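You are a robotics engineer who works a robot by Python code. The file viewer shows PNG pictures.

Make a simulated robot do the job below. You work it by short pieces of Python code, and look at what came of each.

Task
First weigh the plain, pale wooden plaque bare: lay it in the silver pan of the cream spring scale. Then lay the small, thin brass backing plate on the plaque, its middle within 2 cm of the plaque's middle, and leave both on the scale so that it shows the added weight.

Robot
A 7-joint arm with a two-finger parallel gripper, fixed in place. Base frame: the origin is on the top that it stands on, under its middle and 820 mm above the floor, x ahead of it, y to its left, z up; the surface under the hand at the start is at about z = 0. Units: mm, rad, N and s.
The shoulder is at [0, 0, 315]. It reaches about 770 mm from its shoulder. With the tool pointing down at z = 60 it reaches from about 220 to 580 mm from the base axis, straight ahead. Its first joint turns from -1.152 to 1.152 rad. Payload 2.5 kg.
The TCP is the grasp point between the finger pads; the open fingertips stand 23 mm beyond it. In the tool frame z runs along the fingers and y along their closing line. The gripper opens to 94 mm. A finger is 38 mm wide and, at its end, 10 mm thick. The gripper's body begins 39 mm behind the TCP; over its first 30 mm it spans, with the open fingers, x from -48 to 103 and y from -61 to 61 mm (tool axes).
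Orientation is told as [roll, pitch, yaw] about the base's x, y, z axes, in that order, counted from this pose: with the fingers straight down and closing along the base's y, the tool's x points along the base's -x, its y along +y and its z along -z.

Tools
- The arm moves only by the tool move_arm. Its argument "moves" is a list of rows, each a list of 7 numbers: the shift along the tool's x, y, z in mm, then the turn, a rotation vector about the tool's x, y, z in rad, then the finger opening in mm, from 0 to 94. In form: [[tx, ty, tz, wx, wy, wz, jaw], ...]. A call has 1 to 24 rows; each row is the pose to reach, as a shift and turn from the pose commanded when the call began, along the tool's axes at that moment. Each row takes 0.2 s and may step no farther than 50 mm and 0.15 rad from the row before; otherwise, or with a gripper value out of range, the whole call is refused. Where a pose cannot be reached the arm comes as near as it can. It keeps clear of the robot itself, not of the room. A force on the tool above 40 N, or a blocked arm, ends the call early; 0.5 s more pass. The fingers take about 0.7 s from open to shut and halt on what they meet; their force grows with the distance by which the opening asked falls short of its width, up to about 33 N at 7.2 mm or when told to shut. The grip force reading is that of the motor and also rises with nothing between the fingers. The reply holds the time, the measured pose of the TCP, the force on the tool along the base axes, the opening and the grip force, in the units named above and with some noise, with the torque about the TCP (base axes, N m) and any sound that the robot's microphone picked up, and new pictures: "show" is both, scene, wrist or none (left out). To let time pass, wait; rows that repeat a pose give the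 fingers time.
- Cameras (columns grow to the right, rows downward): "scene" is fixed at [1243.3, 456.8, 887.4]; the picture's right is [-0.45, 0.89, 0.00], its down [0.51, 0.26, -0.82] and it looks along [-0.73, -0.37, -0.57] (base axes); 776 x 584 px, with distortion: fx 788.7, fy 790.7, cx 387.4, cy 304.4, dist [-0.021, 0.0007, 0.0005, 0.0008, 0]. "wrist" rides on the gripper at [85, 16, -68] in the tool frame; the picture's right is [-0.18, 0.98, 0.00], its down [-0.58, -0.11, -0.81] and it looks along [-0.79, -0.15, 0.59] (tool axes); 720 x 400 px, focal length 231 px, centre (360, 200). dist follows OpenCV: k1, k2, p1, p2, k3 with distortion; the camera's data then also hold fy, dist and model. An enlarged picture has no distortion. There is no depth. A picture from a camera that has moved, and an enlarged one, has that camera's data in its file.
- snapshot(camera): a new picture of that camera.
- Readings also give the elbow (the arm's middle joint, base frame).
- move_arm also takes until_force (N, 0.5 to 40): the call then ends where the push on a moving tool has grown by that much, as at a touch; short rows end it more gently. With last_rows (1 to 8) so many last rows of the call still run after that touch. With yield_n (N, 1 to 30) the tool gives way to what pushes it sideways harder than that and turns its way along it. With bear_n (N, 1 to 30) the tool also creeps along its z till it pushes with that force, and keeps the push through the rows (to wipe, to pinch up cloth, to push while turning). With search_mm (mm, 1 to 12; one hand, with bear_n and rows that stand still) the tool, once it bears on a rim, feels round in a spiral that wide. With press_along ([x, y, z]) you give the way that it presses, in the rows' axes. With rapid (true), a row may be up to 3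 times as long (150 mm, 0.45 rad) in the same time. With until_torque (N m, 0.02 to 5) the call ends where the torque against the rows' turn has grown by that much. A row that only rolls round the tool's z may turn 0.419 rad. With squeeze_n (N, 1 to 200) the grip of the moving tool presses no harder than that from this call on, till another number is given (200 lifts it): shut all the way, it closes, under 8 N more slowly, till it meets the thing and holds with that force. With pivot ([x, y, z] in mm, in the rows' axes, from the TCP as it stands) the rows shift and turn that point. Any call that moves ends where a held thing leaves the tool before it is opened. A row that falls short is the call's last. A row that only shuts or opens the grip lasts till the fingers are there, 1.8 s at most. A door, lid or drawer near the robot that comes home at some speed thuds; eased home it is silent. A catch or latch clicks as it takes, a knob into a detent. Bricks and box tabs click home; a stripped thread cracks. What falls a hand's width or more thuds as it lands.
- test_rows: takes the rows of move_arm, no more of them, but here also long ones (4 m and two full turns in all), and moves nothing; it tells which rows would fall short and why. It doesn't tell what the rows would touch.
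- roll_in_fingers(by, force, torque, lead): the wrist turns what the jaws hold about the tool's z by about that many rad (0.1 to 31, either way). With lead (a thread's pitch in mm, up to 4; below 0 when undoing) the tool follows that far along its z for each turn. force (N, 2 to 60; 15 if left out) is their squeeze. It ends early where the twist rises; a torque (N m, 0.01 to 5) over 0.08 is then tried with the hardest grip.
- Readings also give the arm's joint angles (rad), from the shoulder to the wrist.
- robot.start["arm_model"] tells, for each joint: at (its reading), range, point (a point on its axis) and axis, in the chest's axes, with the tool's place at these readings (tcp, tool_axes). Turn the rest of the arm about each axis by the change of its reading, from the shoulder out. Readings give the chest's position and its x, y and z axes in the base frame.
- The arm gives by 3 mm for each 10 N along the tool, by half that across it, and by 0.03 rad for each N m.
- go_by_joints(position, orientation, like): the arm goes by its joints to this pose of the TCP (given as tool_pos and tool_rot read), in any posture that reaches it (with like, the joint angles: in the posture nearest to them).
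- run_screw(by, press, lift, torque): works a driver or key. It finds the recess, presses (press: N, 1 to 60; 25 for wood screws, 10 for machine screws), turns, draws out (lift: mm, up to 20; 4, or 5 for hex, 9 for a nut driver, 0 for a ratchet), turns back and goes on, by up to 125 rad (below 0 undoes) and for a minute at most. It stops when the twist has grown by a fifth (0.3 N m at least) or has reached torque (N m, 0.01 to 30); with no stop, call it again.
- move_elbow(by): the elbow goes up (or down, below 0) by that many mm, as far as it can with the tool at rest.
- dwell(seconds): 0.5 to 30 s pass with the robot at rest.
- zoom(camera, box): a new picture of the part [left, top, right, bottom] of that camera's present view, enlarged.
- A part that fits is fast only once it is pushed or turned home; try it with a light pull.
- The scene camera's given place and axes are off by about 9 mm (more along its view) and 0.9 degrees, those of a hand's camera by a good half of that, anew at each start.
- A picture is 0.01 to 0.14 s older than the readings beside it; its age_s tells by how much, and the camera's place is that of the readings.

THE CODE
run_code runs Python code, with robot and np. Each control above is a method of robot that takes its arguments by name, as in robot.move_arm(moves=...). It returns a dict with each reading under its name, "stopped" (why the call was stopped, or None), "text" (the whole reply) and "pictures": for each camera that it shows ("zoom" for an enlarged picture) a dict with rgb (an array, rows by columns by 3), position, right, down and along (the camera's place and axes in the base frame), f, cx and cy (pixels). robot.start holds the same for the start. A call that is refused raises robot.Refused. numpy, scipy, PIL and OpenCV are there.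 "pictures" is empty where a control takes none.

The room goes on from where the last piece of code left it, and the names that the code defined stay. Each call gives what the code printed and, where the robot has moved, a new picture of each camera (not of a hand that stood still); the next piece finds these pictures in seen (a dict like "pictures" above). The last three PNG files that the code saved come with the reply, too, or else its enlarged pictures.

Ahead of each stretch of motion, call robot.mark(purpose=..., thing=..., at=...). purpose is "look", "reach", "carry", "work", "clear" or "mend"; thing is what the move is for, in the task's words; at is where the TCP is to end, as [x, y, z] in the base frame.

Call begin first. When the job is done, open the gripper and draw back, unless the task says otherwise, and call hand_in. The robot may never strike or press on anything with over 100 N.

Request:
begin()

```text
The code runs in /workdir/runs/start0.
time_s: 0.0
tool_pos: [384.6, -226.8, 422.1]
tool_rot: [0.0, -0.002, 0.001]
force: [0.1, -0.1, 0.5]
ft_torque: [0.02, 0.0, 0.02]
finger_gap: 94.0
grip_force: 0.1
joint angles: [0.527, 0.419, -0.01, 1.197, 0.003, 1.527, -0.538]
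elbow: [126.4, -72.8, 578.3]
chest position: [0.5, -0.1, 314.4]
chest axes: [[1.0, 0.0004, 0.0], [-0.0004, 1.0, 0.0], [0.0, 0.0, 1.0]]
at 0 s; pictures: scene, wrist
```

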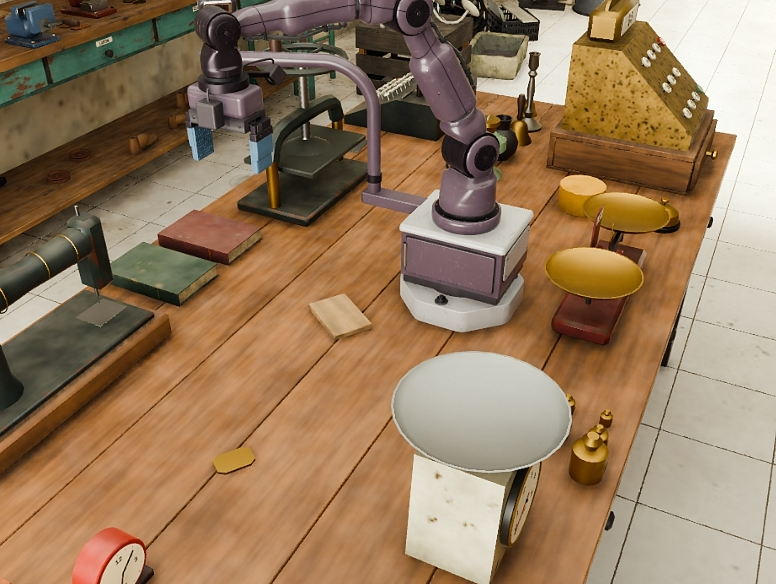

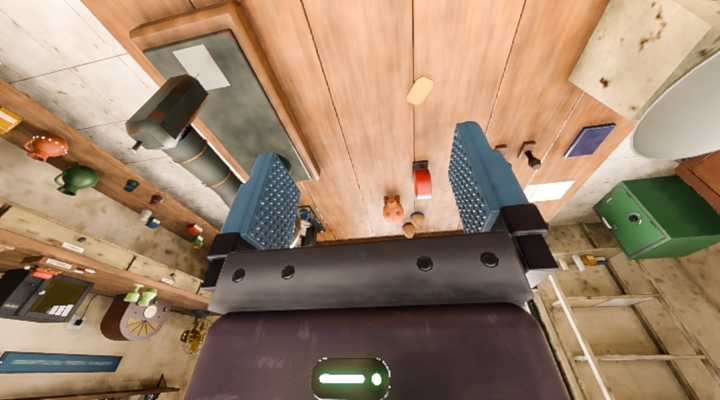

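```python
from PIL import Image
print(robot.start.keys())
for k,v in robot.start['pictures'].items():
    print(k,{a:b for a,b in v.items() if a!='rgb'})
print(robot.start['arm_model'])
Z={}
for n,b in dict(plaque=[290,275,400,357],plate=[180,420,290,502],scale=[360,330,660,584]).items():
    r=robot.zoom(camera='scene',box=b)
    Z[n]=r['pictures']['zoom']
    print({a:b for a,b in Z[n].items() if a!='rgb'},Z[n]['rgb'].shape)
    Image.fromarray(Z[n]['rgb']).save(n+'.png')
```

```text
dict_keys(['stopped', 'text', 'time_s', 'tool_pos', 'tool_rot', 'force', 'ft_torque', 'finger_gap', 'grip_force', 'joint angles', 'elbow', 'chest position', 'chest axes', 'pictures', 'arm_model'])
scene {'position': array([1243.3,  456.8,  887.4]), 'right': array([-0.4493,  0.8934,  0.    ]), 'down': array([ 0.5105,  0.2568, -0.8206]), 'along': array([-0.7331, -0.3687, -0.5715]), 'f': 788.7, 'cx': 387.4, 'cy': 304.4, 'fy': 790.7, 'dist': array([-0.021 ,  0.0007,  0.0005,  0.0008,  0.    ]), 'model': 'radial', 'age_s': 0.074}
wrist {'position': array([ 300.4, -211.7,  489.1]), 'right': array([ 0.1824,  0.9832, -0.0031]), 'down': array([ 0.5817, -0.1053,  0.8065]), 'along': array([ 0.7927, -0.149 , -0.5913]), 'f': 230.7, 'cx': 360.0, 'cy': 200.0, 'age_s': 0.028}
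{'at': [0.52674, 0.41801, -0.00995, 1.19677, 0.00349, 1.52629, -0.53721], 'range': [[-1.11701, 1.11701], [-1.46608, 2.05949], [-2.56563, 2.56563], [0.03491, 2.56563], [-2.86234, 2.86234], [-2.00713, 2.00713], [-3.00197, 3.00197]], 'point': [[0.0, 0.0, -115.0], [0.0, 0.0, 0.0], [31.6, -18.4, 82.3], [126.8, -74.0, 263.1], [210.3, -123.5, 286.2], [385.5, -227.6, 277.2], [385.5, -227.7, 213.2]], 'axis': [[0.0, 0.0, -1.0], [0.5027, 0.8644, 0.0], [0.3509, -0.2041, 0.9139], [0.5106, 0.8598, -0.004], [0.8589, -0.5102, -0.0441], [0.5107, 0.8597, -0.0006], [0.0, -0.0007, -1.0]], 'slides': [False, False, False, False, False, False, False], 'tcp': [385.5, -227.8, 106.2], 'tool_axes': [[-1.0, -0.0011, 0.0], [-0.0011, 1.0, -0.0007], [0.0, -0.0007, -1.0]]}
{'position': array([1243.3,  456.8,  887.4]), 'right': array([-0.4493,  0.8934,  0.    ]), 'down': array([ 0.5105,  0.2568, -0.8206]), 'along': array([-0.7331, -0.3687, -0.5715]), 'f': 5562.0, 'cx': 687.2, 'cy': 210.2, 'age_s': 0.074} (584, 776, 3)
{'position': array([1243.3,  456.8,  887.4]), 'right': array([-0.4493,  0.8934,  0.    ]), 'down': array([ 0.5105,  0.2568, -0.8206]), 'along': array([-0.7331, -0.3687, -0.5715]), 'f': 5536.6, 'cx': 1460.7, 'cy': -806.8, 'age_s': 0.074} (584, 776, 3)
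{'position': array([1243.3,  456.8,  887.4]), 'right': array([-0.4493,  0.8934,  0.    ]), 'down': array([ 0.5105,  0.2568, -0.8206]), 'along': array([-0.7331, -0.3687, -0.5715]), 'f': 1809.2, 'cx': 105.7, 'cy': -58.8, 'age_s': 0.074} (584, 776, 3)
at 0 s; pictures: plaque.png, plate.png, scale.png
```

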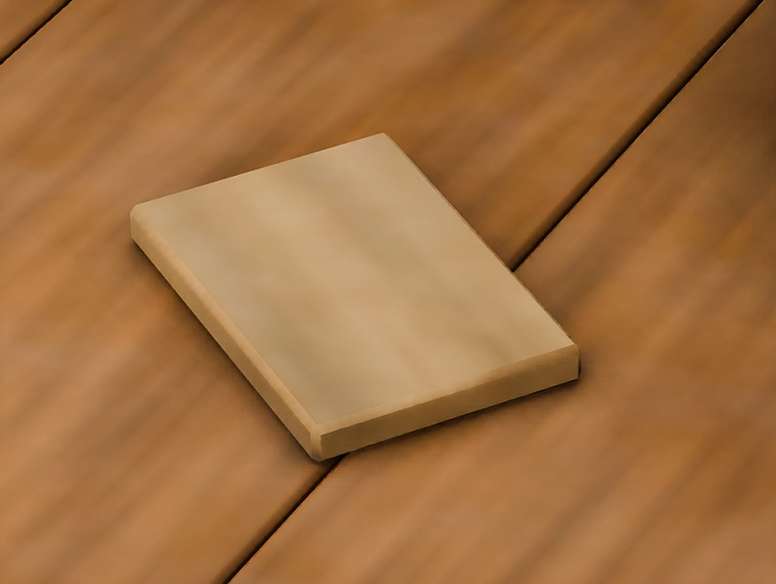

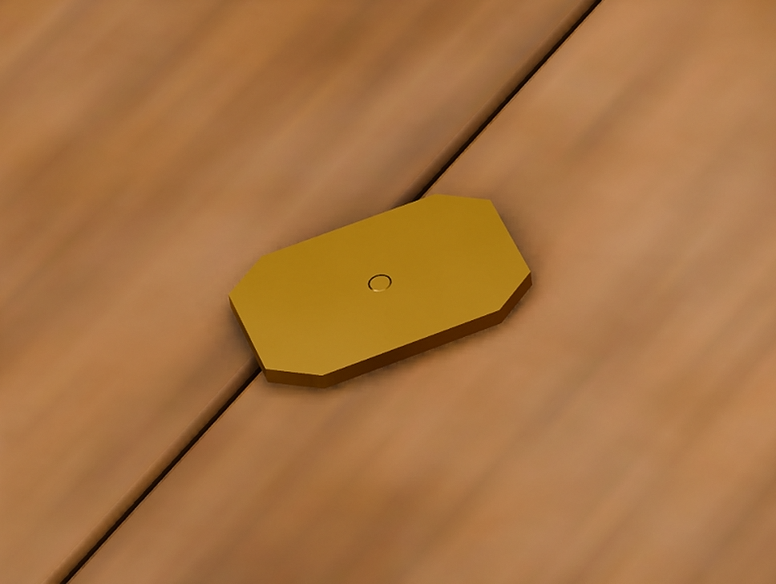

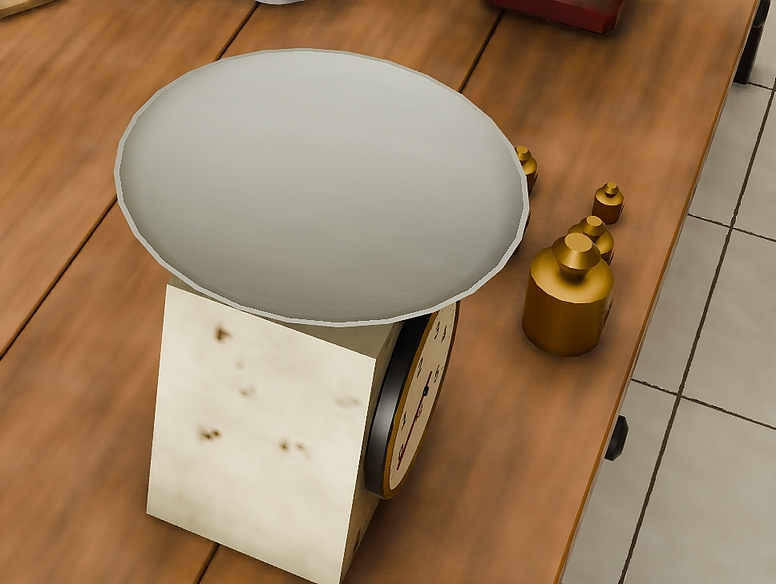

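```python
import cv2
np.set_printoptions(precision=1,suppress=True)
def ray(c,u,v):
    if 'dist' in c:
        K=np.array([[c['f'],0,c['cx']],[0,c['fy'],c['cy']],[0,0,1]])
        x,y=cv2.undistortPoints(np.array([[[u,v]]],float),K,np.array(c['dist']))[0,0]
    else:
        x=(u-c['cx'])/c['f'];y=(v-c['cy'])/c['f']
    d=np.array(c['along'])+x*np.array(c['right'])+y*np.array(c['down'])
    return np.array(c['position'],float),d/np.linalg.norm(d)
def onz(c,u,v,z=0):
    p,d=ray(c,u,v);return p+d*(z-p[2])/d[2]
def proj(c,P):
    q=np.atleast_2d(P)-c['position']
    x=q@c['right']/(q@c['along']);y=q@c['down']/(q@c['along'])
    if 'dist' in c:
        k1,k2,p1,p2,k3=c['dist'];r=x*x+y*y;s=1+k1*r+k2*r*r
        x,y=x*s+2*p1*x*y+p2*(r+2*x*x),y*s+p1*(r+2*y*y)+2*p2*x*y
    return np.c_[c['cx']+c['f']*x,c['cy']+c.get('fy',c['f'])*y]
def tri(*rs):
    A=np.zeros((3,3));b=np.zeros(3)
    for p,d in rs:
        M=np.eye(3)-np.outer(d,d);A+=M;b+=M@p
    X=np.linalg.solve(A,b)
    return X,[round(np.linalg.norm(np.cross(X-p,d)),1) for p,d in rs]
S0=robot.start['pictures']['scene'];W0=robot.start['pictures']['wrist']
c=Z['plaque']
for uv in [(131,236),(319,462),(579,378)]: print('bot',onz(c,*uv,0))
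for h in (9,10,11):
    P=np.array([onz(c,*uv,h) for uv in [(131,207),(319,428),(578,344),(384,132)]]);print(h,P,P.mean(0),[np.linalg.norm(P[i]-P[i-1]) for i in range(4)])
c=Z['plate']
P=np.array([onz(c,*uv,3) for uv in [(229,296),(264,369),(323,375),(500,309),(531,271),(490,199),(432,194),(262,257)]]);print(P,P.mean(0))
print(onz(c,323,388,0))
c=Z['scale']
print([onz(c,*uv,0) for uv in [(147,513),(340,590)]])
for n,b in dict(wplate=[380,60,460,120],wscale=[540,0,720,180]).items():
    r=robot.zoom(camera='wrist',box=b)
    Z[n]=r['pictures']['zoom']
    print({a:b for a,b in Z[n].items() if a!='rgb'},Z[n]['rgb'].shape)
    Image.fromarray(Z[n]['rgb']).save(n+'.png')
r=robot.zoom(camera='scene',box=[150,40,330,190]);Z['hand']=r['pictures']['zoom'];Image.fromarray(Z['hand']['rgb']).save('hand.png')
```

```text
bot [ 185.5 -247.9    0. ]
bot [ 251.5 -150.     0. ]
bot [ 188.2 -106.3    0. ]
9 [[ 184.3 -248.     9. ]
 [ 248.9 -151.2    9. ]
 [ 185.5 -107.9    9. ]
 [ 120.5 -203.6    9. ]] [ 184.8 -177.7    9. ] [np.float64(77.71071769223256), np.float64(116.44108507887881), np.float64(76.76213855140985), np.float64(115.76497297143219)]
10 [[ 185.5 -247.2   10. ]
 [ 250.  -150.5   10. ]
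 [ 186.7 -107.2   10. ]
 [ 121.7 -202.9   10. ]] [ 186.  -176.9   10. ] [np.float64(77.6222492066996), np.float64(116.30852464504589), np.float64(76.67474996016291), np.float64(115.63318224628254)]
11 [[ 186.7 -246.4   11. ]
 [ 251.1 -149.8   11. ]
 [ 187.9 -106.6   11. ]
 [ 123.  -202.1   11. ]] [ 187.2 -176.2   11. ] [np.float64(77.53378072116664), np.float64(116.17596421121276), np.float64(76.58736136891568), np.float64(115.50139152113289)]
[[ 603.8 -164.5    3. ]
 [ 617.7 -144.8    3. ]
 [ 613.4 -132.4    3. ]
 [ 580.5 -109.7    3. ]
 [ 568.1 -110.1    3. ]
 [ 554.  -130.7    3. ]
 [ 558.5 -143.1    3. ]
 [ 591.1 -165.1    3. ]] [ 585.9 -137.6    3. ]
[ 614.3 -132.2    0. ]
[array([621.7, 171.5,  -0. ]), array([619.9, 291.9,   0. ])]
{'position': array([ 300.4, -211.7,  489.1]), 'right': array([ 0.2,  1. , -0. ]), 'down': array([ 0.6, -0.1,  0.8]), 'along': array([ 0.8, -0.1, -0.6]), 'f': 1537.9, 'cx': -40.0, 'cy': 933.3, 'age_s': 0.028} (400, 720, 3)
{'position': array([ 300.4, -211.7,  489.1]), 'right': array([ 0.2,  1. , -0. ]), 'down': array([ 0.6, -0.1,  0.8]), 'along': array([ 0.8, -0.1, -0.6]), 'f': 512.6, 'cx': -80.0, 'cy': 444.4, 'age_s': 0.028} (400, 720, 3)
at 0 s; pictures: wplate.png, wscale.png, hand.png
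```

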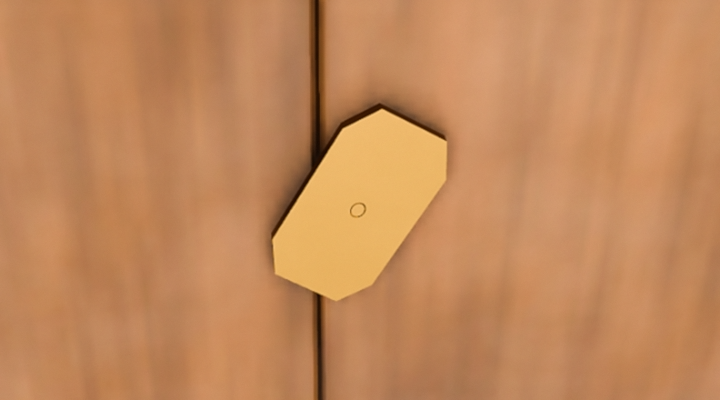

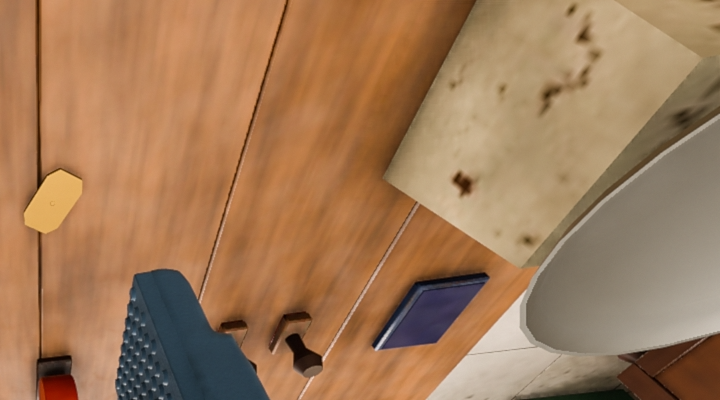

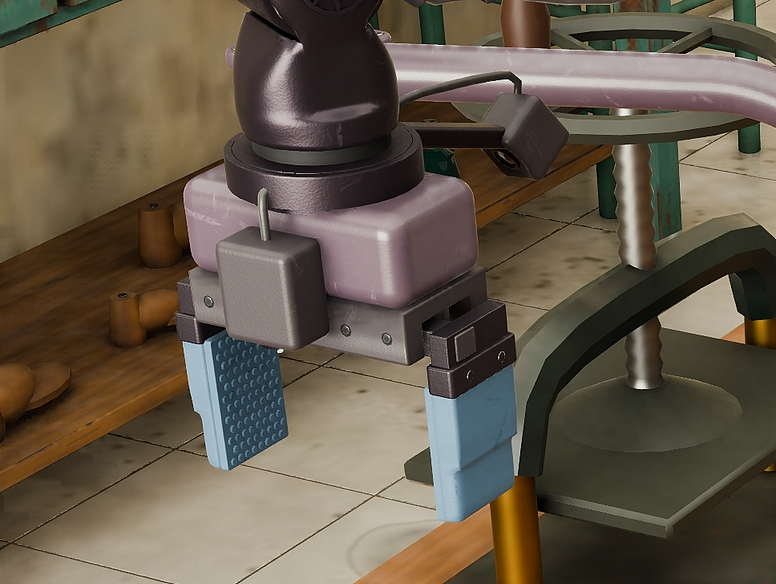

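```python
np.set_printoptions(precision=2,suppress=True)
print(onz(Z['wplate'],358,210,3), onz(Z['plate'],380,283,3), tri(ray(Z['wplate'],358,210),ray(Z['plate'],380,283)))
P=np.array([onz(Z['wplate'],*uv,3) for uv in [(382,108),(447,141),(446,181),(372,285),(336,300),(275,273),(273,239),(342,128)]]);print(P)
print('scale bottom corner',onz(Z['wscale'],384,178,0),tri(ray(Z['wscale'],384,178),ray(Z['scale'],147,513)))
print('scale top corner',tri(ray(Z['wscale'],522,267),ray(Z['scale'],167,285)))
tp=np.array(robot.start['tool_pos'])
for s in (-1,1):
  for dx in (-19,19):
    print(s,dx,proj(Z['hand'],tp+[dx,s*47,-23]),proj(Z['hand'],tp+[dx,s*57,-23]))
print(proj(Z['hand'],W0['position']))
rimS=[(116,175),(122,137),(142,104),(175,78),(217,59),(262,50),(307,48),(351,52),(396,64),(440,82),(478,107),(508,140),(526,178),(529,212),(519,247),(494,275),(456,301),(406,318),(352,326),(295,322),(239,308),(188,282),(148,250),(125,213)]
rimW=[(718,113),(660,152),(600,200),(560,240),(535,272),(522,300),(521,322),(531,342),(562,353),(620,355),(680,344),(718,333)]
from scipy.optimize import least_squares
def fit(sets,x0=[550,230,230,110]):
    def f(x):
        return [np.hypot(*(onz(c,*uv,x[2])[:2]-x[:2]))-x[3] for c,pts in sets for uv in pts]
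    r=least_squares(f,x0);return r.x,np.std(r.fun)
print(fit([(Z['scale'],rimS),(Z['wscale'],rimW)]))
r=robot.zoom(camera='scene',box=[230,0,570,340]);Z['base']=r['pictures']['zoom'];Image.fromarray(Z['base']['rgb']).save('base.png')
r=robot.zoom(camera='scene',box=[470,450,590,560]);Z['dial0']=r['pictures']['zoom'];Image.fromarray(Z['dial0']['rgb']).save('dial0.png')
print(proj(Z['base'],np.array([[0,0,0],[0,0,200],[0,0,315],robot.start['elbow']])))
```

```text
[ 583.79 -134.15    3.  ] [ 585.85 -137.45    3.  ] (array([ 585.03, -135.69,    2.92]), [np.float64(1.9), np.float64(1.9)])
[[ 552.04 -127.61    3.  ]
 [ 566.07 -107.23    3.  ]
 [ 579.11 -106.67    3.  ]
 [ 611.4  -128.89    3.  ]
 [ 614.81 -140.83    3.  ]
 [ 601.07 -161.13    3.  ]
 [ 588.8  -161.54    3.  ]
 [ 556.01 -139.65    3.  ]]
scale bottom corner [616.81 172.39   0.  ] (array([618.95, 172.17,  -1.87]), [np.float64(1.9), np.float64(1.9)])
scale top corner (array([597.48, 170.79, 167.25]), [np.float64(1.2), np.float64(1.2)])
-1 -19 [[299.49 424.04]] [[278.73 419.34]]
-1 19 [[238.92 460.49]] [[217.85 455.56]]
1 -19 [[501.07 469.66]] [[523.23 474.68]]
1 19 [[443.61 508.35]] [[466.13 513.62]]
[[506.36 171.62]]
(array([532.36, 229.9 , 219.46, 111.48]), np.float64(0.7762833014162027))
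[[494.64 502.43]
 [504.59 350.28]
 [511.04 251.6 ]
 [399.04   9.18]]
at 0 s; pictures: base.png, dial0.png
```

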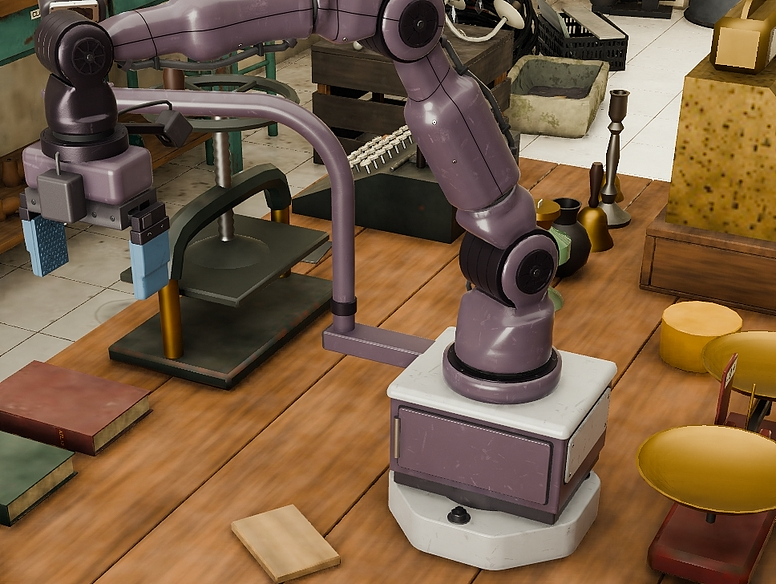

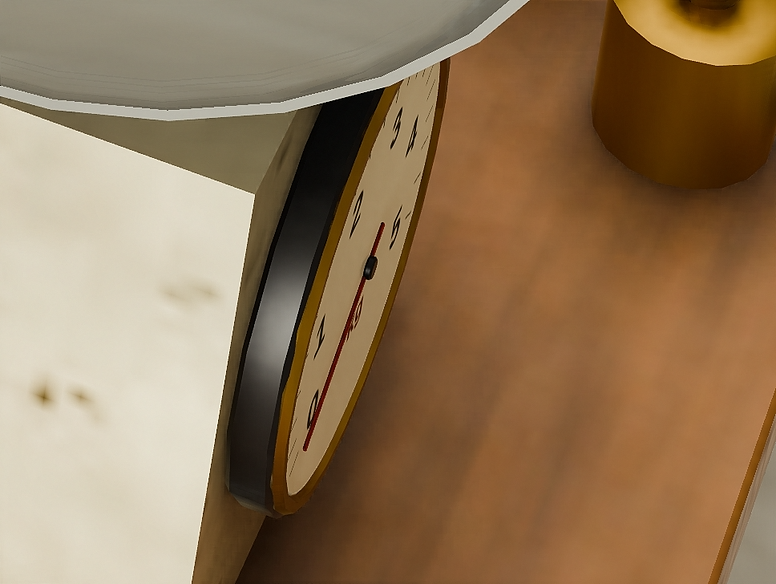

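```python
from scipy.spatial.transform import Rotation as Rot, Slerp
from scipy.interpolate import CubicSpline
R0=np.diag([-1.,1,-1])
def Rof(rpy): return Rot.from_euler('xyz',rpy).as_matrix()@R0
def rpyof(R): return Rot.from_matrix(R@R0.T).as_euler('xyz')
st={'p':np.array(robot.start['tool_pos'],float),'R':Rof(robot.start['tool_rot']),'jaw':94.}
def row(p,R,j):
    return [*(st['R'].T@(np.array(p)-st['p'])),*Rot.from_matrix(st['R'].T@R).as_rotvec(),float(j)]
c=Z['base']
print('cab',[onz(c,*uv,200) for uv in [(386,390),(567,436),(617,364),(449,327)]])
print('mast',[onz(c,*uv,185) for uv in [(430,348),(343,330)]])
for name,p,rpy in [('plaque',[186,-177,25],[0,0,.98]),('plaque up',[186,-177,110],[0,0,.98]),('pan',[532,230,220],[0,0,.41]),('pan up',[532,230,290],[0,0,.41]),
   ('plate',[584,-135,24],[0,0,-.6]),('plate-10',[576,-129,24],[0,0,-.6]),('plate-15',[571.6,-126.5,24],[0,0,-.6]),('plate lean',[584,-135,24],[0,-.06,-.6]),('plate-10 lean',[576,-129,24],[0,-.03,-.6])]:
    r=robot.test_rows(moves=[row(p,Rof(rpy),94)]);print(name,r['text'])
```

```text
cab [array([137.49, -76.74, 200.  ]), array([140.32, 122.13, 200.  ]), array([-24.6 , 119.36, 200.  ]), array([-23.94, -76.76, 200.  ])]
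mast [array([  5.4, -86.4, 185. ]), array([   9.83, -193.66,  185.  ])]
plaque every row is in reach
plaque up every row is in reach
pan every row is in reach
pan up every row is in reach
plate would fall short: row 1 (row 1: the arm is stretched; short by 17.0 mm and 0.017 rad; no clear posture reaches the last pose from here; it does with the tool turned by [0.105, -0.506, 0.0] rad about the base axes)
plate-10 every row is in reach
plate-15 every row is in reach
plate lean every row is in reach
plate-10 lean every row is in reach
at 0 s; pictures: scene, wrist
```

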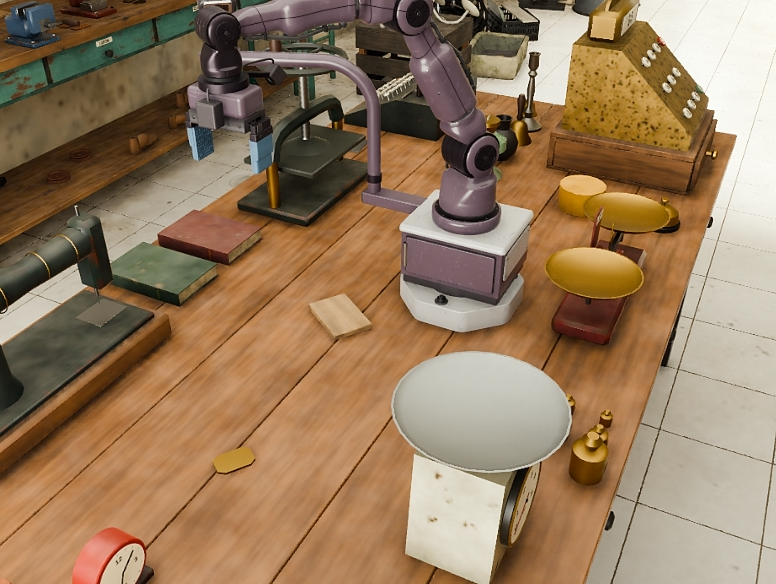

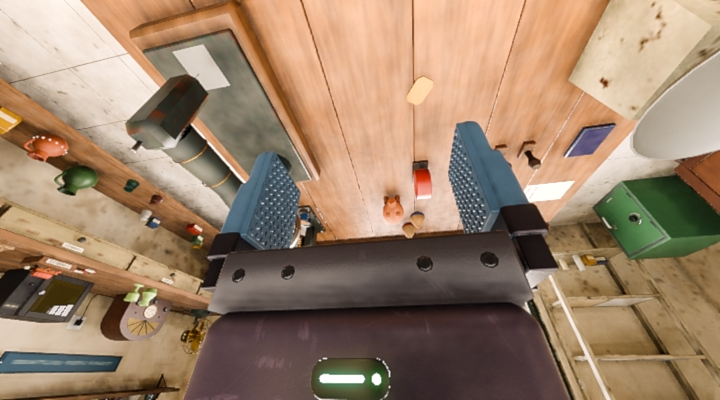

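```python
def path(via,R=None,jaw=None,step=42,rstep=.125,nmin=2,rwin=(0,1),jwin=(0,1)):
    """smooth rows through the via points, eased at both ends"""
    R=st['R'] if R is None else R; jaw=st['jaw'] if jaw is None else jaw
    P=np.vstack([st['p'],np.atleast_2d(np.array(via,float))])
    u=np.linspace(0,1,400)
    if len(P)==2: C=P[0]+u[:,None]*(P[1]-P[0])
    else:
        from scipy.interpolate import BSpline
        k=min(2,len(P)-1);t=np.r_[[0]*k,np.linspace(0,1,len(P)-k+1),[1]*k];C=BSpline(t,P,k)(u)
    L=np.r_[0,np.cumsum(np.linalg.norm(np.diff(C,axis=0),axis=1))]
    rv=Rot.from_matrix(st['R'].T@R).as_rotvec()
    def win(s,w,sm=True):
        x=np.clip((s-w[0])/(w[1]-w[0]),0,1);return x*x*(3-2*x) if (sm and w!=(0,1)) else x
    for n in range(nmin,25):
        t=(np.arange(n)+.5)/n;v=np.minimum(1,np.minimum(t,1-t)/.28);s=np.cumsum(v)/v.sum()
        a=win(s,rwin)
        if np.diff(np.r_[0,s]).max()*L[-1]<=step and np.diff(np.r_[0,a]).max()*np.linalg.norm(rv)<=rstep:break
    pts=np.array([np.interp(s*L[-1],L,C[:,i]) for i in range(3)]).T
    return [(p,st['R']@Rot.from_rotvec(rv*ai).as_matrix(),st['jaw']+(jaw-st['jaw'])*ji) for p,ai,ji in zip(pts,a,win(s,jwin,False))]
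def run(ps,**kw):
    r=robot.move_arm(moves=[[float(x) for x in row(*q)] for q in ps],**kw)
    st['p'],st['R'],st['jaw']=np.array(ps[-1][0],float),ps[-1][1],ps[-1][2]
    if r['stopped']:
        st['p']=np.array(r['tool_pos'],float);st['R']=Rof(r['tool_rot'])
    print(r['text']);return r
ps=path([[215,-184,230],[186,-176,85]],Rof([0,0,.98]))
print(len(ps));t=robot.test_rows(moves=[row(*q) for q in ps]);print(t['text'])
if 'every row' in t['text']:
    robot.mark(purpose='reach',thing='wooden plaque',at=[186,-176,85])
    r=run(ps)
```

```text
14
every row is in reach
time_s: 3.2
tool_pos: [187.0, -175.9, 82.9]
tool_rot: [0.003, -0.001, 0.98]
force: [-0.4, -0.4, 0.4]
ft_torque: [0.03, 0.02, 0.03]
finger_gap: 94.0
grip_force: 0.1
joint angles: [0.789, 0.593, 0.03, 2.414, -0.122, 0.14, -1.625]
elbow: [134.3, -134.3, 548.2]
joints allow a turn about the tool's z of: [5.934, -2.269]
chest position: [0.5, -0.1, 314.4]
chest axes: [[1.0, 0.0, 0.0], [0.0, 1.0, 0.0], [0.0, 0.0, 1.0]]
at 3 s; pictures: scene, wrist
```

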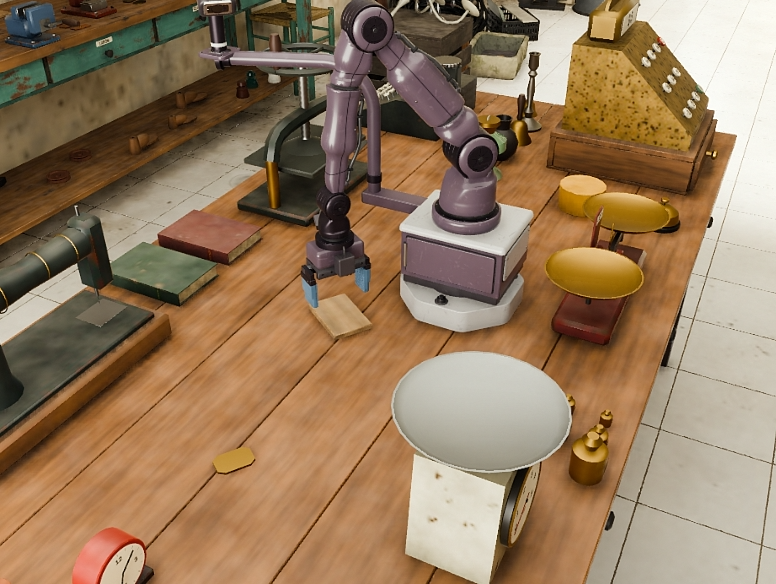

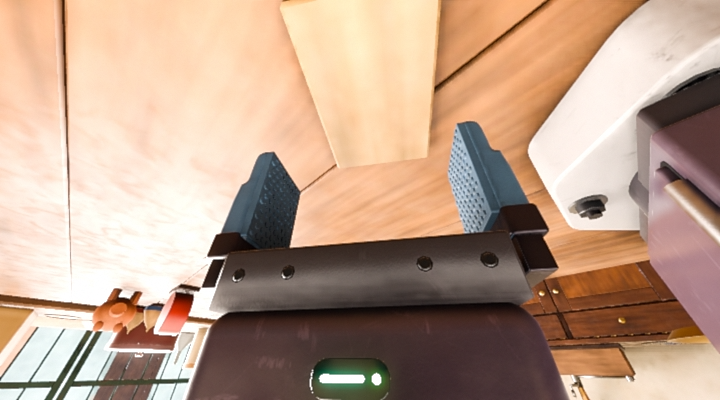

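```python
def zm(cam,box,n):
    r=robot.zoom(camera=cam,box=box);Z[n]=r['pictures']['zoom'];Image.fromarray(Z[n]['rgb']).save(n+'.png');return Z[n]
c=zm('wrist',[190,0,550,200],'w1');print({a:b for a,b in c.items() if a!='rgb'})
c=zm('scene',[280,245,400,345],'s1')
tp=np.array(r['tool_pos']);Rt=Rof(r['tool_rot'])
for s in (-1,1):
  for dx in (-19,19):
    X=tp+Rt@[dx,s*47,23];print(s,dx,proj(Z['w1'],X),proj(Z['s1'],X))
```

```text
{'position': array([ 126.5, -239.7,  152.1]), 'right': array([-0.72,  0.7 ,  0.  ]), 'down': array([0.41, 0.42, 0.81]), 'along': array([ 0.56,  0.58, -0.59]), 'f': 461.4, 'cx': 340.0, 'cy': 400.0, 'age_s': 0.02}
-1 -19 [[209.14 379.98]] [[276.39 346.95]]
-1 19 [[148.32 287.92]] [[225.16 287.94]]
1 -19 [[514.9  342.93]] [[540.29 264.28]]
1 19 [[535.11 227.85]] [[485.59 208.23]]
at 3 s; pictures: w1.png, s1.png
```

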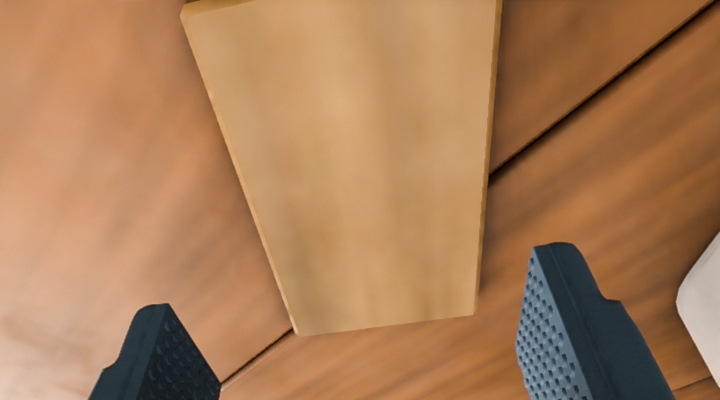

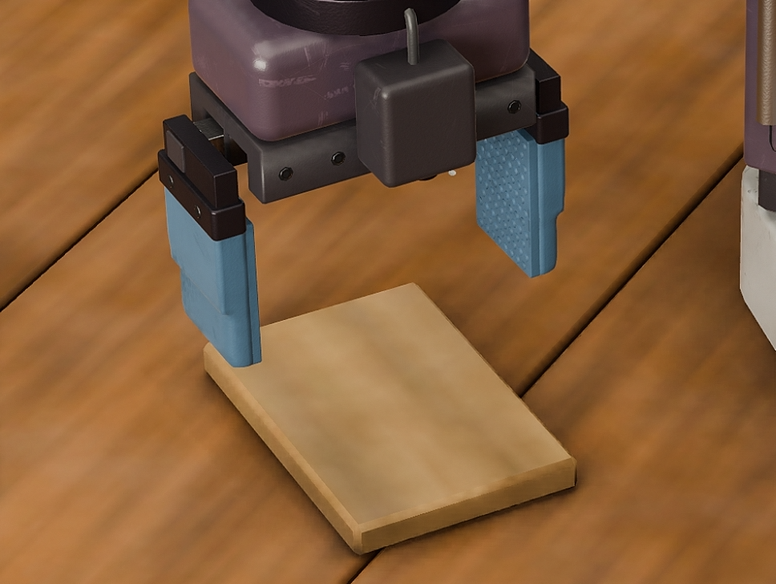

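```python
cw=[(180,15),(297,335),(477,315)]
cs=[(204,347),(360,527),(576,458),(415,282)]
for h in (10,12):
    A=np.array([onz(Z['w1'],*uv,h) for uv in cw+[(502,0)]]);print('wrist',h,A,(A[0]+A[2])/2, 'ang',np.arctan2(*(A[1]-A[0])[1::-1]),np.arctan2(*(A[2]-A[3])[1::-1]),np.linalg.norm(A[1]-A[0]),np.linalg.norm(A[1]-A[2]))
    print('tool',(A-tp)@Rt)
B=np.array([onz(Z['s1'],u+12,v-14,11) for u,v in cs]);print(B,B.mean(0),(B-tp)@Rt)
for a,(u,v) in zip(cw,cs):print(tri(ray(Z['w1'],*a),ray(Z['s1'],u+12,v-14)))
for uv in [(168,304),(220,383),(533,247),(516,348)]: print((onz(Z['w1'],*uv,tp[2]-23)-tp)@Rt)
```

```text
wrist 10 [[ 178.63 -241.26   10.  ]
 [ 241.53 -147.98   10.  ]
 [ 179.11 -103.18   10.  ]
 [ 121.13 -188.99   10.  ]] [ 178.87 -172.22   10.  ] ang 0.9775293166961186 0.9766721281032351 112.51000309545338 76.83886280639068
tool [[ 59.02 -29.68  72.75]
 [-53.49 -29.96  72.86]
 [-55.93  46.84  73.1 ]
 [ 47.64  47.19  72.99]]
wrist 12 [[ 177.9  -241.24   12.  ]
 [ 239.92 -149.27   12.  ]
 [ 178.37 -105.1    12.  ]
 [ 121.21 -189.71   12.  ]] [ 178.13 -173.17   12.  ] ang 0.9775293166961188 0.9766721281032351 110.92647032845191 75.75738690482287
tool [[ 59.4  -29.05  70.75]
 [-51.52 -29.32  70.86]
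 [-53.92  46.39  71.09]
 [ 48.19  46.73  70.99]]
[[ 179.37 -246.3    11.  ]
 [ 242.97 -150.15   11.  ]
 [ 179.41 -106.23   11.  ]
 [ 113.66 -202.32   11.  ]] [ 178.85 -176.25   11.  ] [[ 62.79 -33.1   71.74]
 [-52.49 -32.35  71.86]
 [-53.56  44.9   72.09]
 [ 62.86  45.98  71.98]]
(array([ 179.35, -243.43,   11.45]), [np.float64(2.5), np.float64(2.5)])
(array([ 241.69, -149.46,   10.59]), [np.float64(1.3), np.float64(1.3)])
(array([ 179.01, -105.54,   11.51]), [np.float64(0.9), np.float64(0.9)])
[ 13.22 -44.56  22.85]
[-20.96 -44.12  22.89]
[13.77 47.32 23.13]
[-21.48  47.63  23.16]
at 3 s; pictures: none, as the robot has not moved
```

```python
robot.mark(purpose='reach',thing='wooden plaque',at=[178.5,-176,25.5])
r=run(path([[178,-175.9,65],[178,-175.9,27.3]],Rof([0,0,.977]),step=18))
c=zm('scene',[280,260,400,360],'s2')
```

```text
time_s: 4.7
tool_pos: [178.1, -175.3, 25.8]
tool_rot: [0.003, 0.001, 0.979]
force: [-0.8, -0.4, 0.0]
ft_torque: [-0.02, 0.01, -0.01]
finger_gap: 94.0
grip_force: 0.1
joint angles: [0.771, 0.826, -0.01, 2.365, -0.141, -0.045, -1.614]
elbow: [171.7, -168.2, 499.2]
joints allow a turn about the tool's z of: [6.109, -2.793]
chest position: [0.5, -0.1, 314.4]
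chest axes: [[1.0, 0.0, 0.0], [0.0, 1.0, 0.0], [0.0, 0.0, 1.0]]
at 5 s; pictures: scene, wrist, s2.png
```

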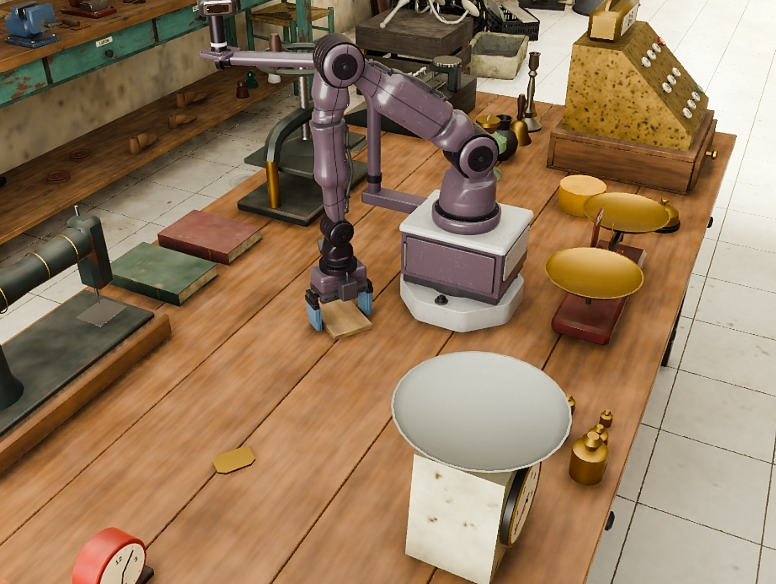

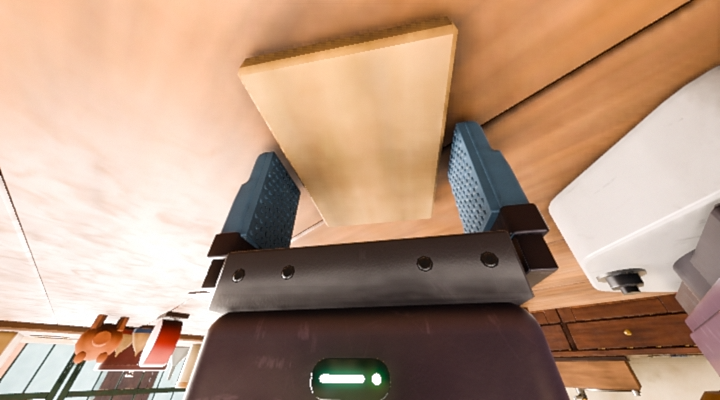

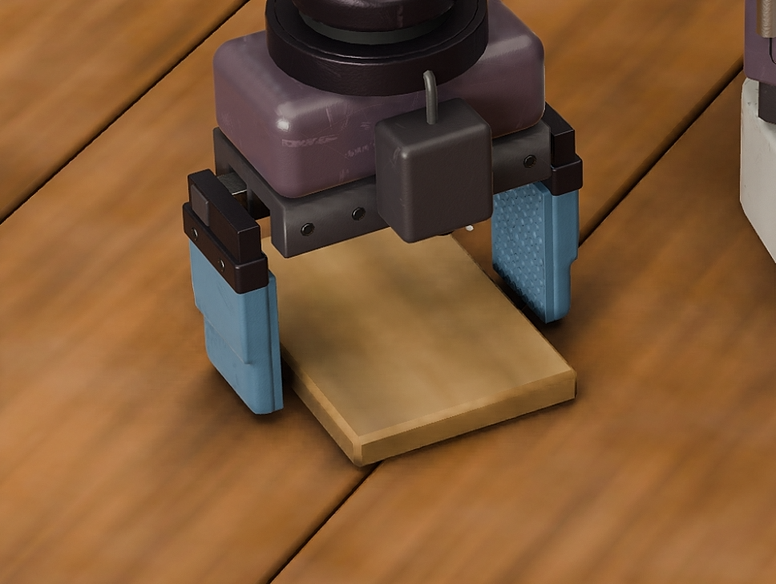

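```python
r=run([(st['p'],st['R'],0.)],squeeze_n=22)
zg=r['tool_pos'][2]
c=zm('scene',[280,260,400,360],'s3')
c=zm('wrist',[150,0,570,240],'w3');tp3=np.array(r['tool_pos']);R3=Rof(r['tool_rot'])
```

```text
time_s: 5.8
tool_pos: [178.0, -175.2, 25.8]
tool_rot: [0.003, 0.001, 0.979]
force: [0.0, -0.6, 0.4]
mean force: [0.07, -0.14, 0.16]
ft_torque: [0.01, -0.02, -0.01]
finger_gap: 79.3
grip_force: 19.3
joint angles: [0.77, 0.826, -0.01, 2.365, -0.141, -0.045, -1.614]
elbow: [170.3, -167.6, 496.1]
joints allow a turn about the tool's z of: [6.109, -2.793]
chest position: [0.5, -0.1, 314.4]
chest axes: [[1.0, 0.0, 0.0], [0.0, 1.0, 0.0], [0.0, 0.0, 1.0]]
at 6 s; pictures: scene, wrist, s3.png, w3.png
```

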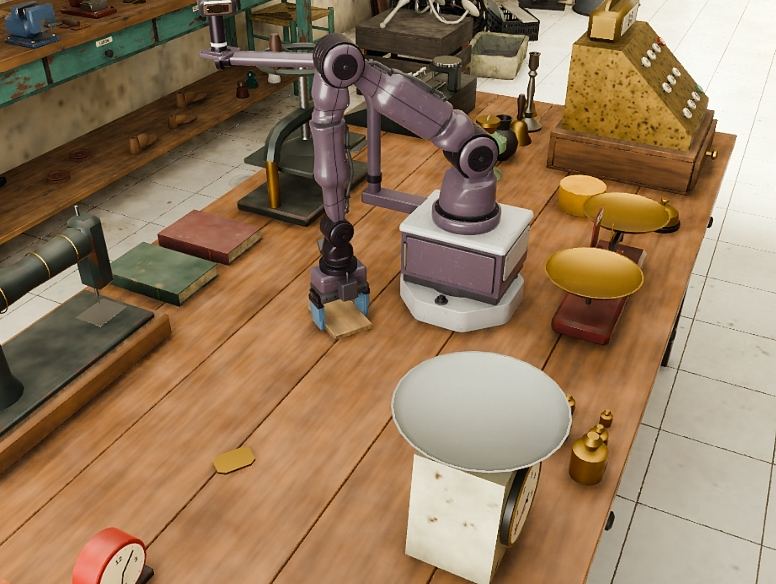

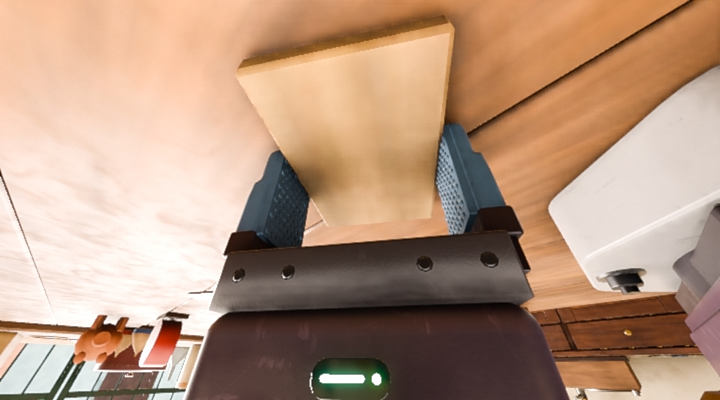

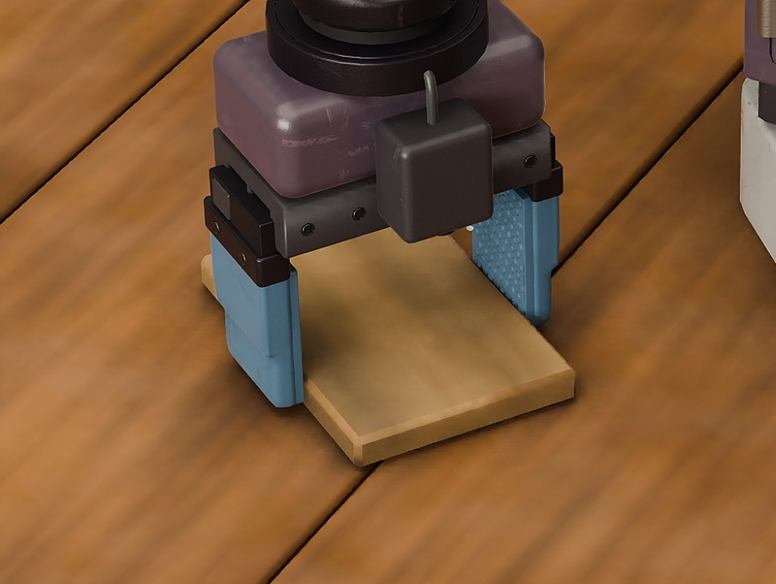

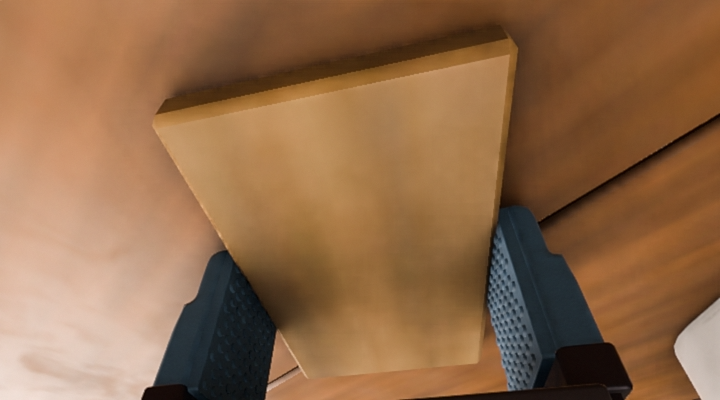

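```python
ps=path([[180,-177,110],[320,-150,270],[450,70,315],[530,230,285]],Rof([0,0,.41]),rwin=(.1,1),step=42)
print(len(ps));print(np.array([[*q[0],np.hypot(q[0][0]-532,q[0][1]-230)] for q in ps]))
t=robot.test_rows(moves=[row(*q) for q in ps]);print(t['text'])
if 'every row' in t['text']:
    robot.mark(purpose='carry',thing='wooden plaque',at=[530,230,285])
    r=run(ps)
    c=zm('scene',[370,280,610,490],'s4')
```

```text
24
[[ 178.1  -175.94   30.35  538.54]
 [ 178.67 -175.98   39.49  538.21]
 [ 180.53 -175.86   54.63  536.9 ]
 [ 185.   -175.29   75.5   533.54]
 [ 193.7  -173.91  101.5   526.87]
 [ 208.19 -171.37  131.65  515.7 ]
 [ 229.65 -167.39  164.75  499.33]
 [ 255.47 -162.29  196.18  479.96]
 [ 282.88 -151.69  224.68  455.79]
 [ 310.23 -133.27  248.94  425.62]
 [ 336.29 -108.11  268.03  390.66]
 [ 360.34  -78.01  281.98  352.62]
 [ 382.21  -44.68  291.51  312.87]
 [ 402.67   -9.66  297.58  272.33]
 [ 422.79   25.91  301.01  231.47]
 [ 442.57   61.82  302.14  190.48]
 [ 462.     97.93  301.28  149.48]
 [ 480.46  132.95  298.8   109.89]
 [ 495.83  162.62  295.58   76.47]
 [ 508.26  186.89  292.27   49.22]
 [ 517.82  205.76  289.29   28.08]
 [ 524.6   219.23  286.97   13.07]
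 [ 528.65  227.31  285.5     4.3 ]
 [ 530.    230.    285.      2.  ]]
every row is in reach
time_s: 10.9
tool_pos: [529.0, 228.4, 284.1]
tool_rot: [0.0, 0.003, 0.413]
force: [-0.1, 0.3, -0.9]
ft_torque: [0.01, -0.01, 0.0]
finger_gap: 79.2
grip_force: 19.6
joint angles: [-0.356, 1.082, 0.201, 0.511, -0.178, 1.557, 0.042]
elbow: [257.6, 102.2, 432.0]
joints allow a turn about the tool's z of: [2.967, -3.142]
chest position: [0.5, -0.1, 314.4]
chest axes: [[1.0, 0.0, 0.0], [0.0, 1.0, 0.0], [0.0, 0.0, 1.0]]
at 11 s; pictures: scene, wrist, s4.png
```

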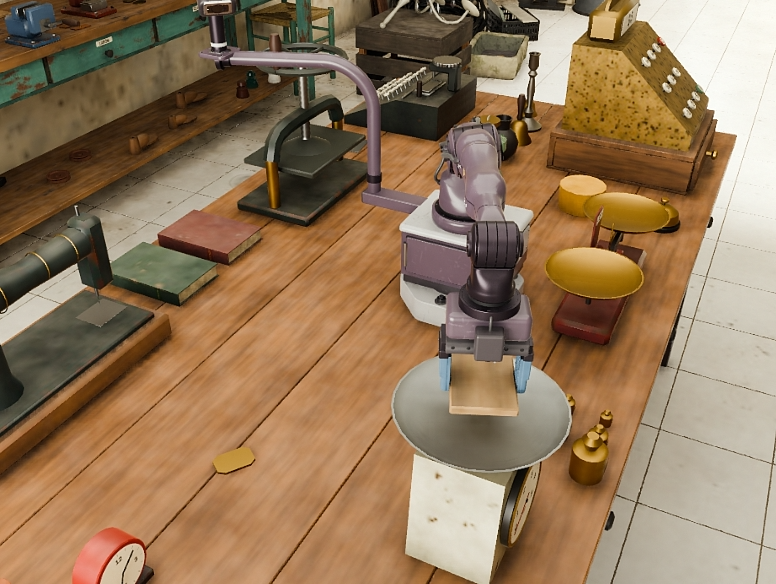

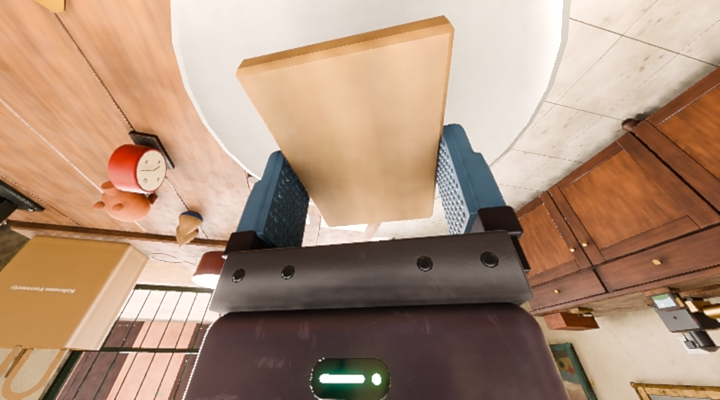

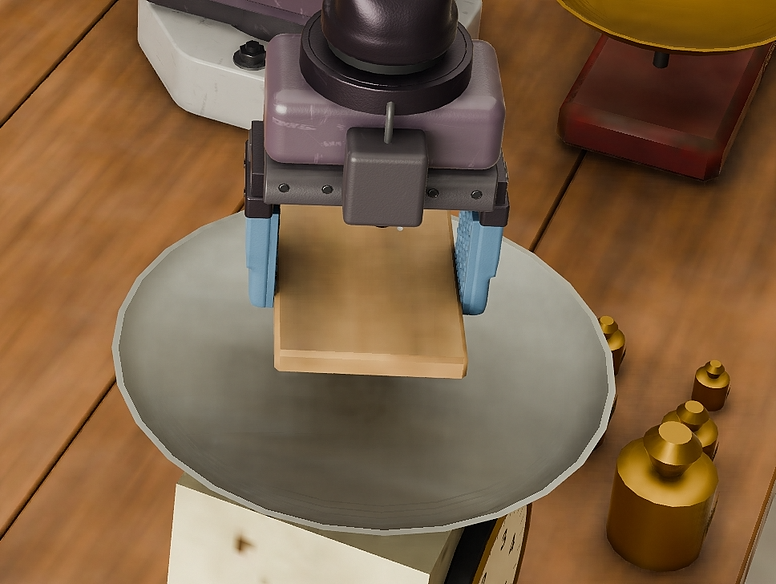

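```python
W4=seen['wrist'];tp=np.array(r['tool_pos']);Rt=Rof(r['tool_rot'])
rimW2=[(171,2),(172,42),(184,88),(205,127),(231,157),(255,177),(570,2),(568,35),(557,76),(537,113),(512,146)]
print(fit([(Z['scale'],rimS),(W4,rimW2)]),fit([(Z['scale'],rimS),(W4,rimW2),(Z['wscale'],rimW)]),fit([(W4,rimW2),(Z['wscale'],rimW)]))
for s in (-1,1):
    print(proj(Z['s4'],tp+Rt@[-19,s*39.6,23]),proj(Z['s4'],tp+Rt@[-58,s*39,25.8]))
A=np.array([onz(Z['w3'],*uv,9) for uv in [(152,122),(305,378),(480,362),(517,44)]]);print((A-tp3)@R3)
```

```text
(array([531.88, 231.72, 219.04, 110.64]), np.float64(2.2288972520004378)) (array([532.15, 231.37, 218.85, 111.16]), np.float64(2.1251864614052085)) (array([536.57, 235.55, 215.56, 112.44]), np.float64(0.7950982436217782))
[[277.95 298.73]] [[280.25 365.01]]
[[461.45 305.12]] [[466.93 371.76]]
[[ 55.77 -36.88  16.75]
 [-56.3  -37.4   16.63]
 [-57.25  38.46  16.86]
 [ 55.87  38.11  16.97]]
at 11 s; pictures: none, as the robot has not moved
```

```python
robot.mark(purpose='carry',thing='wooden plaque',at=[533,234,225])
r=run(path([[534,235,246]],step=20))
ps=[(np.array([534,235,z]),st['R'],0.) for z in np.arange(243,205,-3.)]
r=run(ps,until_force=1.8)
c=zm('scene',[370,300,610,510],'s5')
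```

```text
time_s: 11.8
tool_pos: [533.9, 233.5, 243.6]
tool_rot: [0.0, 0.003, 0.413]
force: [-0.3, -0.8, -0.3]
ft_torque: [0.0, -0.01, -0.01]
finger_gap: 79.2
grip_force: 19.4
joint angles: [-0.36, 1.133, 0.197, 0.55, -0.178, 1.471, 0.051]
elbow: [265.9, 105.7, 419.9]
joints allow a turn about the tool's z of: [3.142, -3.142]
chest position: [0.5, -0.1, 314.4]
chest axes: [[1.0, 0.0, 0.0], [0.0, 1.0, 0.0], [0.0, 0.0, 1.0]]
time_s: 13.0
tool_pos: [535.4, 234.3, 239.3]
tool_rot: [0.002, 0.001, 0.413]
force: [-0.9, 0.7, 0.8]
ft_torque: [0.07, 0.02, 0.01]
finger_gap: 79.2
grip_force: 19.5
joint angles: [-0.358, 1.133, 0.197, 0.562, -0.176, 1.457, 0.051]
elbow: [265.9, 105.7, 419.9]
joints allow a turn about the tool's z of: [3.142, -3.142]
chest position: [0.5, -0.1, 314.4]
chest axes: [[1.0, 0.0, 0.0], [0.0, 1.0, 0.0], [0.0, 0.0, 1.0]]
stopped in row 4: the force on the tool changed by as much as was asked; the commanded pose now lies on the row's line, as far along as the tool got
at 13 s; pictures: scene, wrist, s5.png
```

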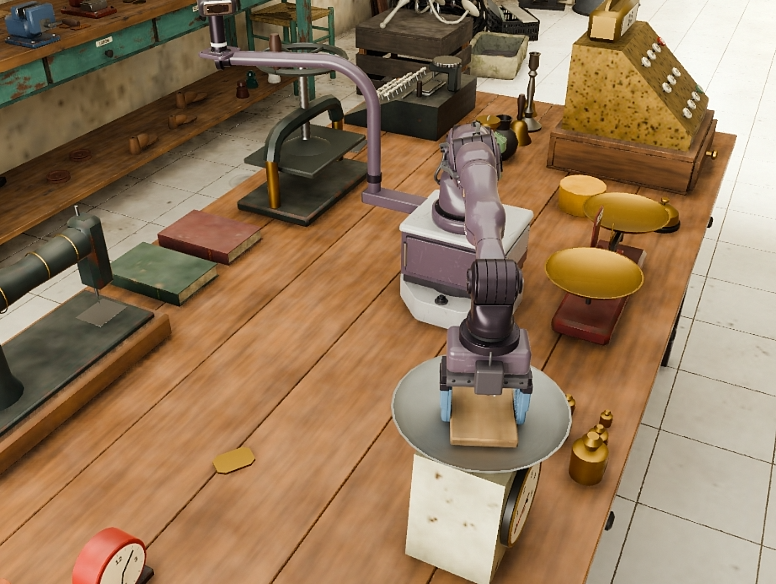

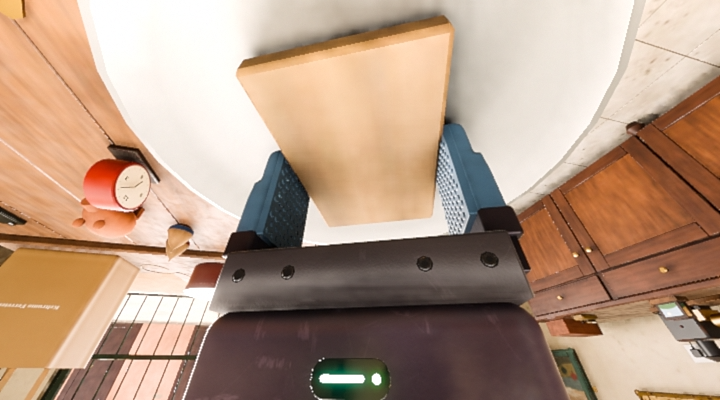

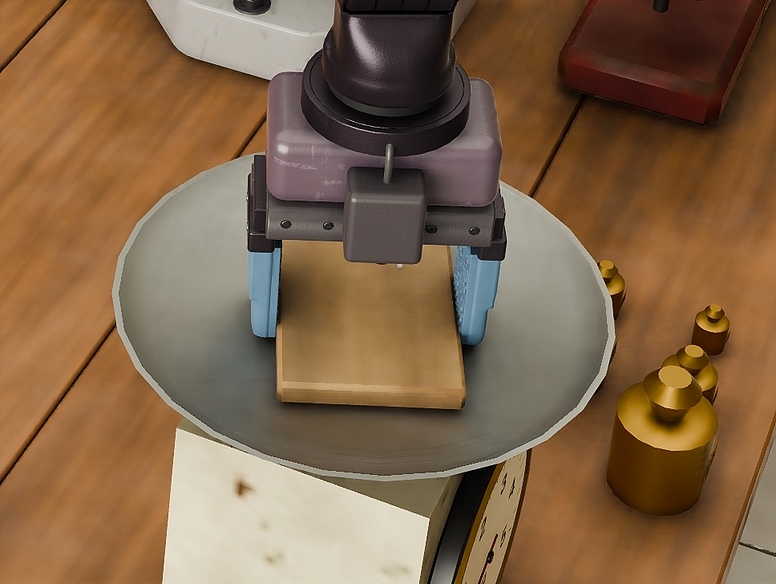

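```python
W5=seen['wrist'];tp5=np.array(r['tool_pos']);R5=Rof(r['tool_rot'])
rimW3=[(78,2),(96,68),(131,132),(175,181),(226,215),(645,2),(630,58),(600,117),(558,165),(510,203)]
print(fit([(Z['scale'],rimS),(W5,rimW3)]),fit([(W4,rimW2),(W5,rimW3)]),fit([(W4,rimW2),(W5,rimW3),(Z['wscale'],rimW)]))
print(fit([(Z['scale'],[(u+3,v-5) for u,v in rimS]),(W5,rimW3),(W4,rimW2)]))
zm('scene',[470,450,590,560],'dial1');zm('scene',[425,385,545,475],'s6');zm('wrist',[0,0,720,400],'w6');
```

```text
(array([531.31, 231.52, 218.23, 110.72]), np.float64(2.5841035887716273)) (array([537.67, 235.83, 215.93, 112.16]), np.float64(0.6224292200519209)) (array([536.91, 235.65, 215.52, 112.43]), np.float64(0.8575167255357503))
(array([529.  , 232.16, 219.54, 109.95]), np.float64(3.099830108106551))
at 13 s; pictures: dial1.png, s6.png, w6.png
```

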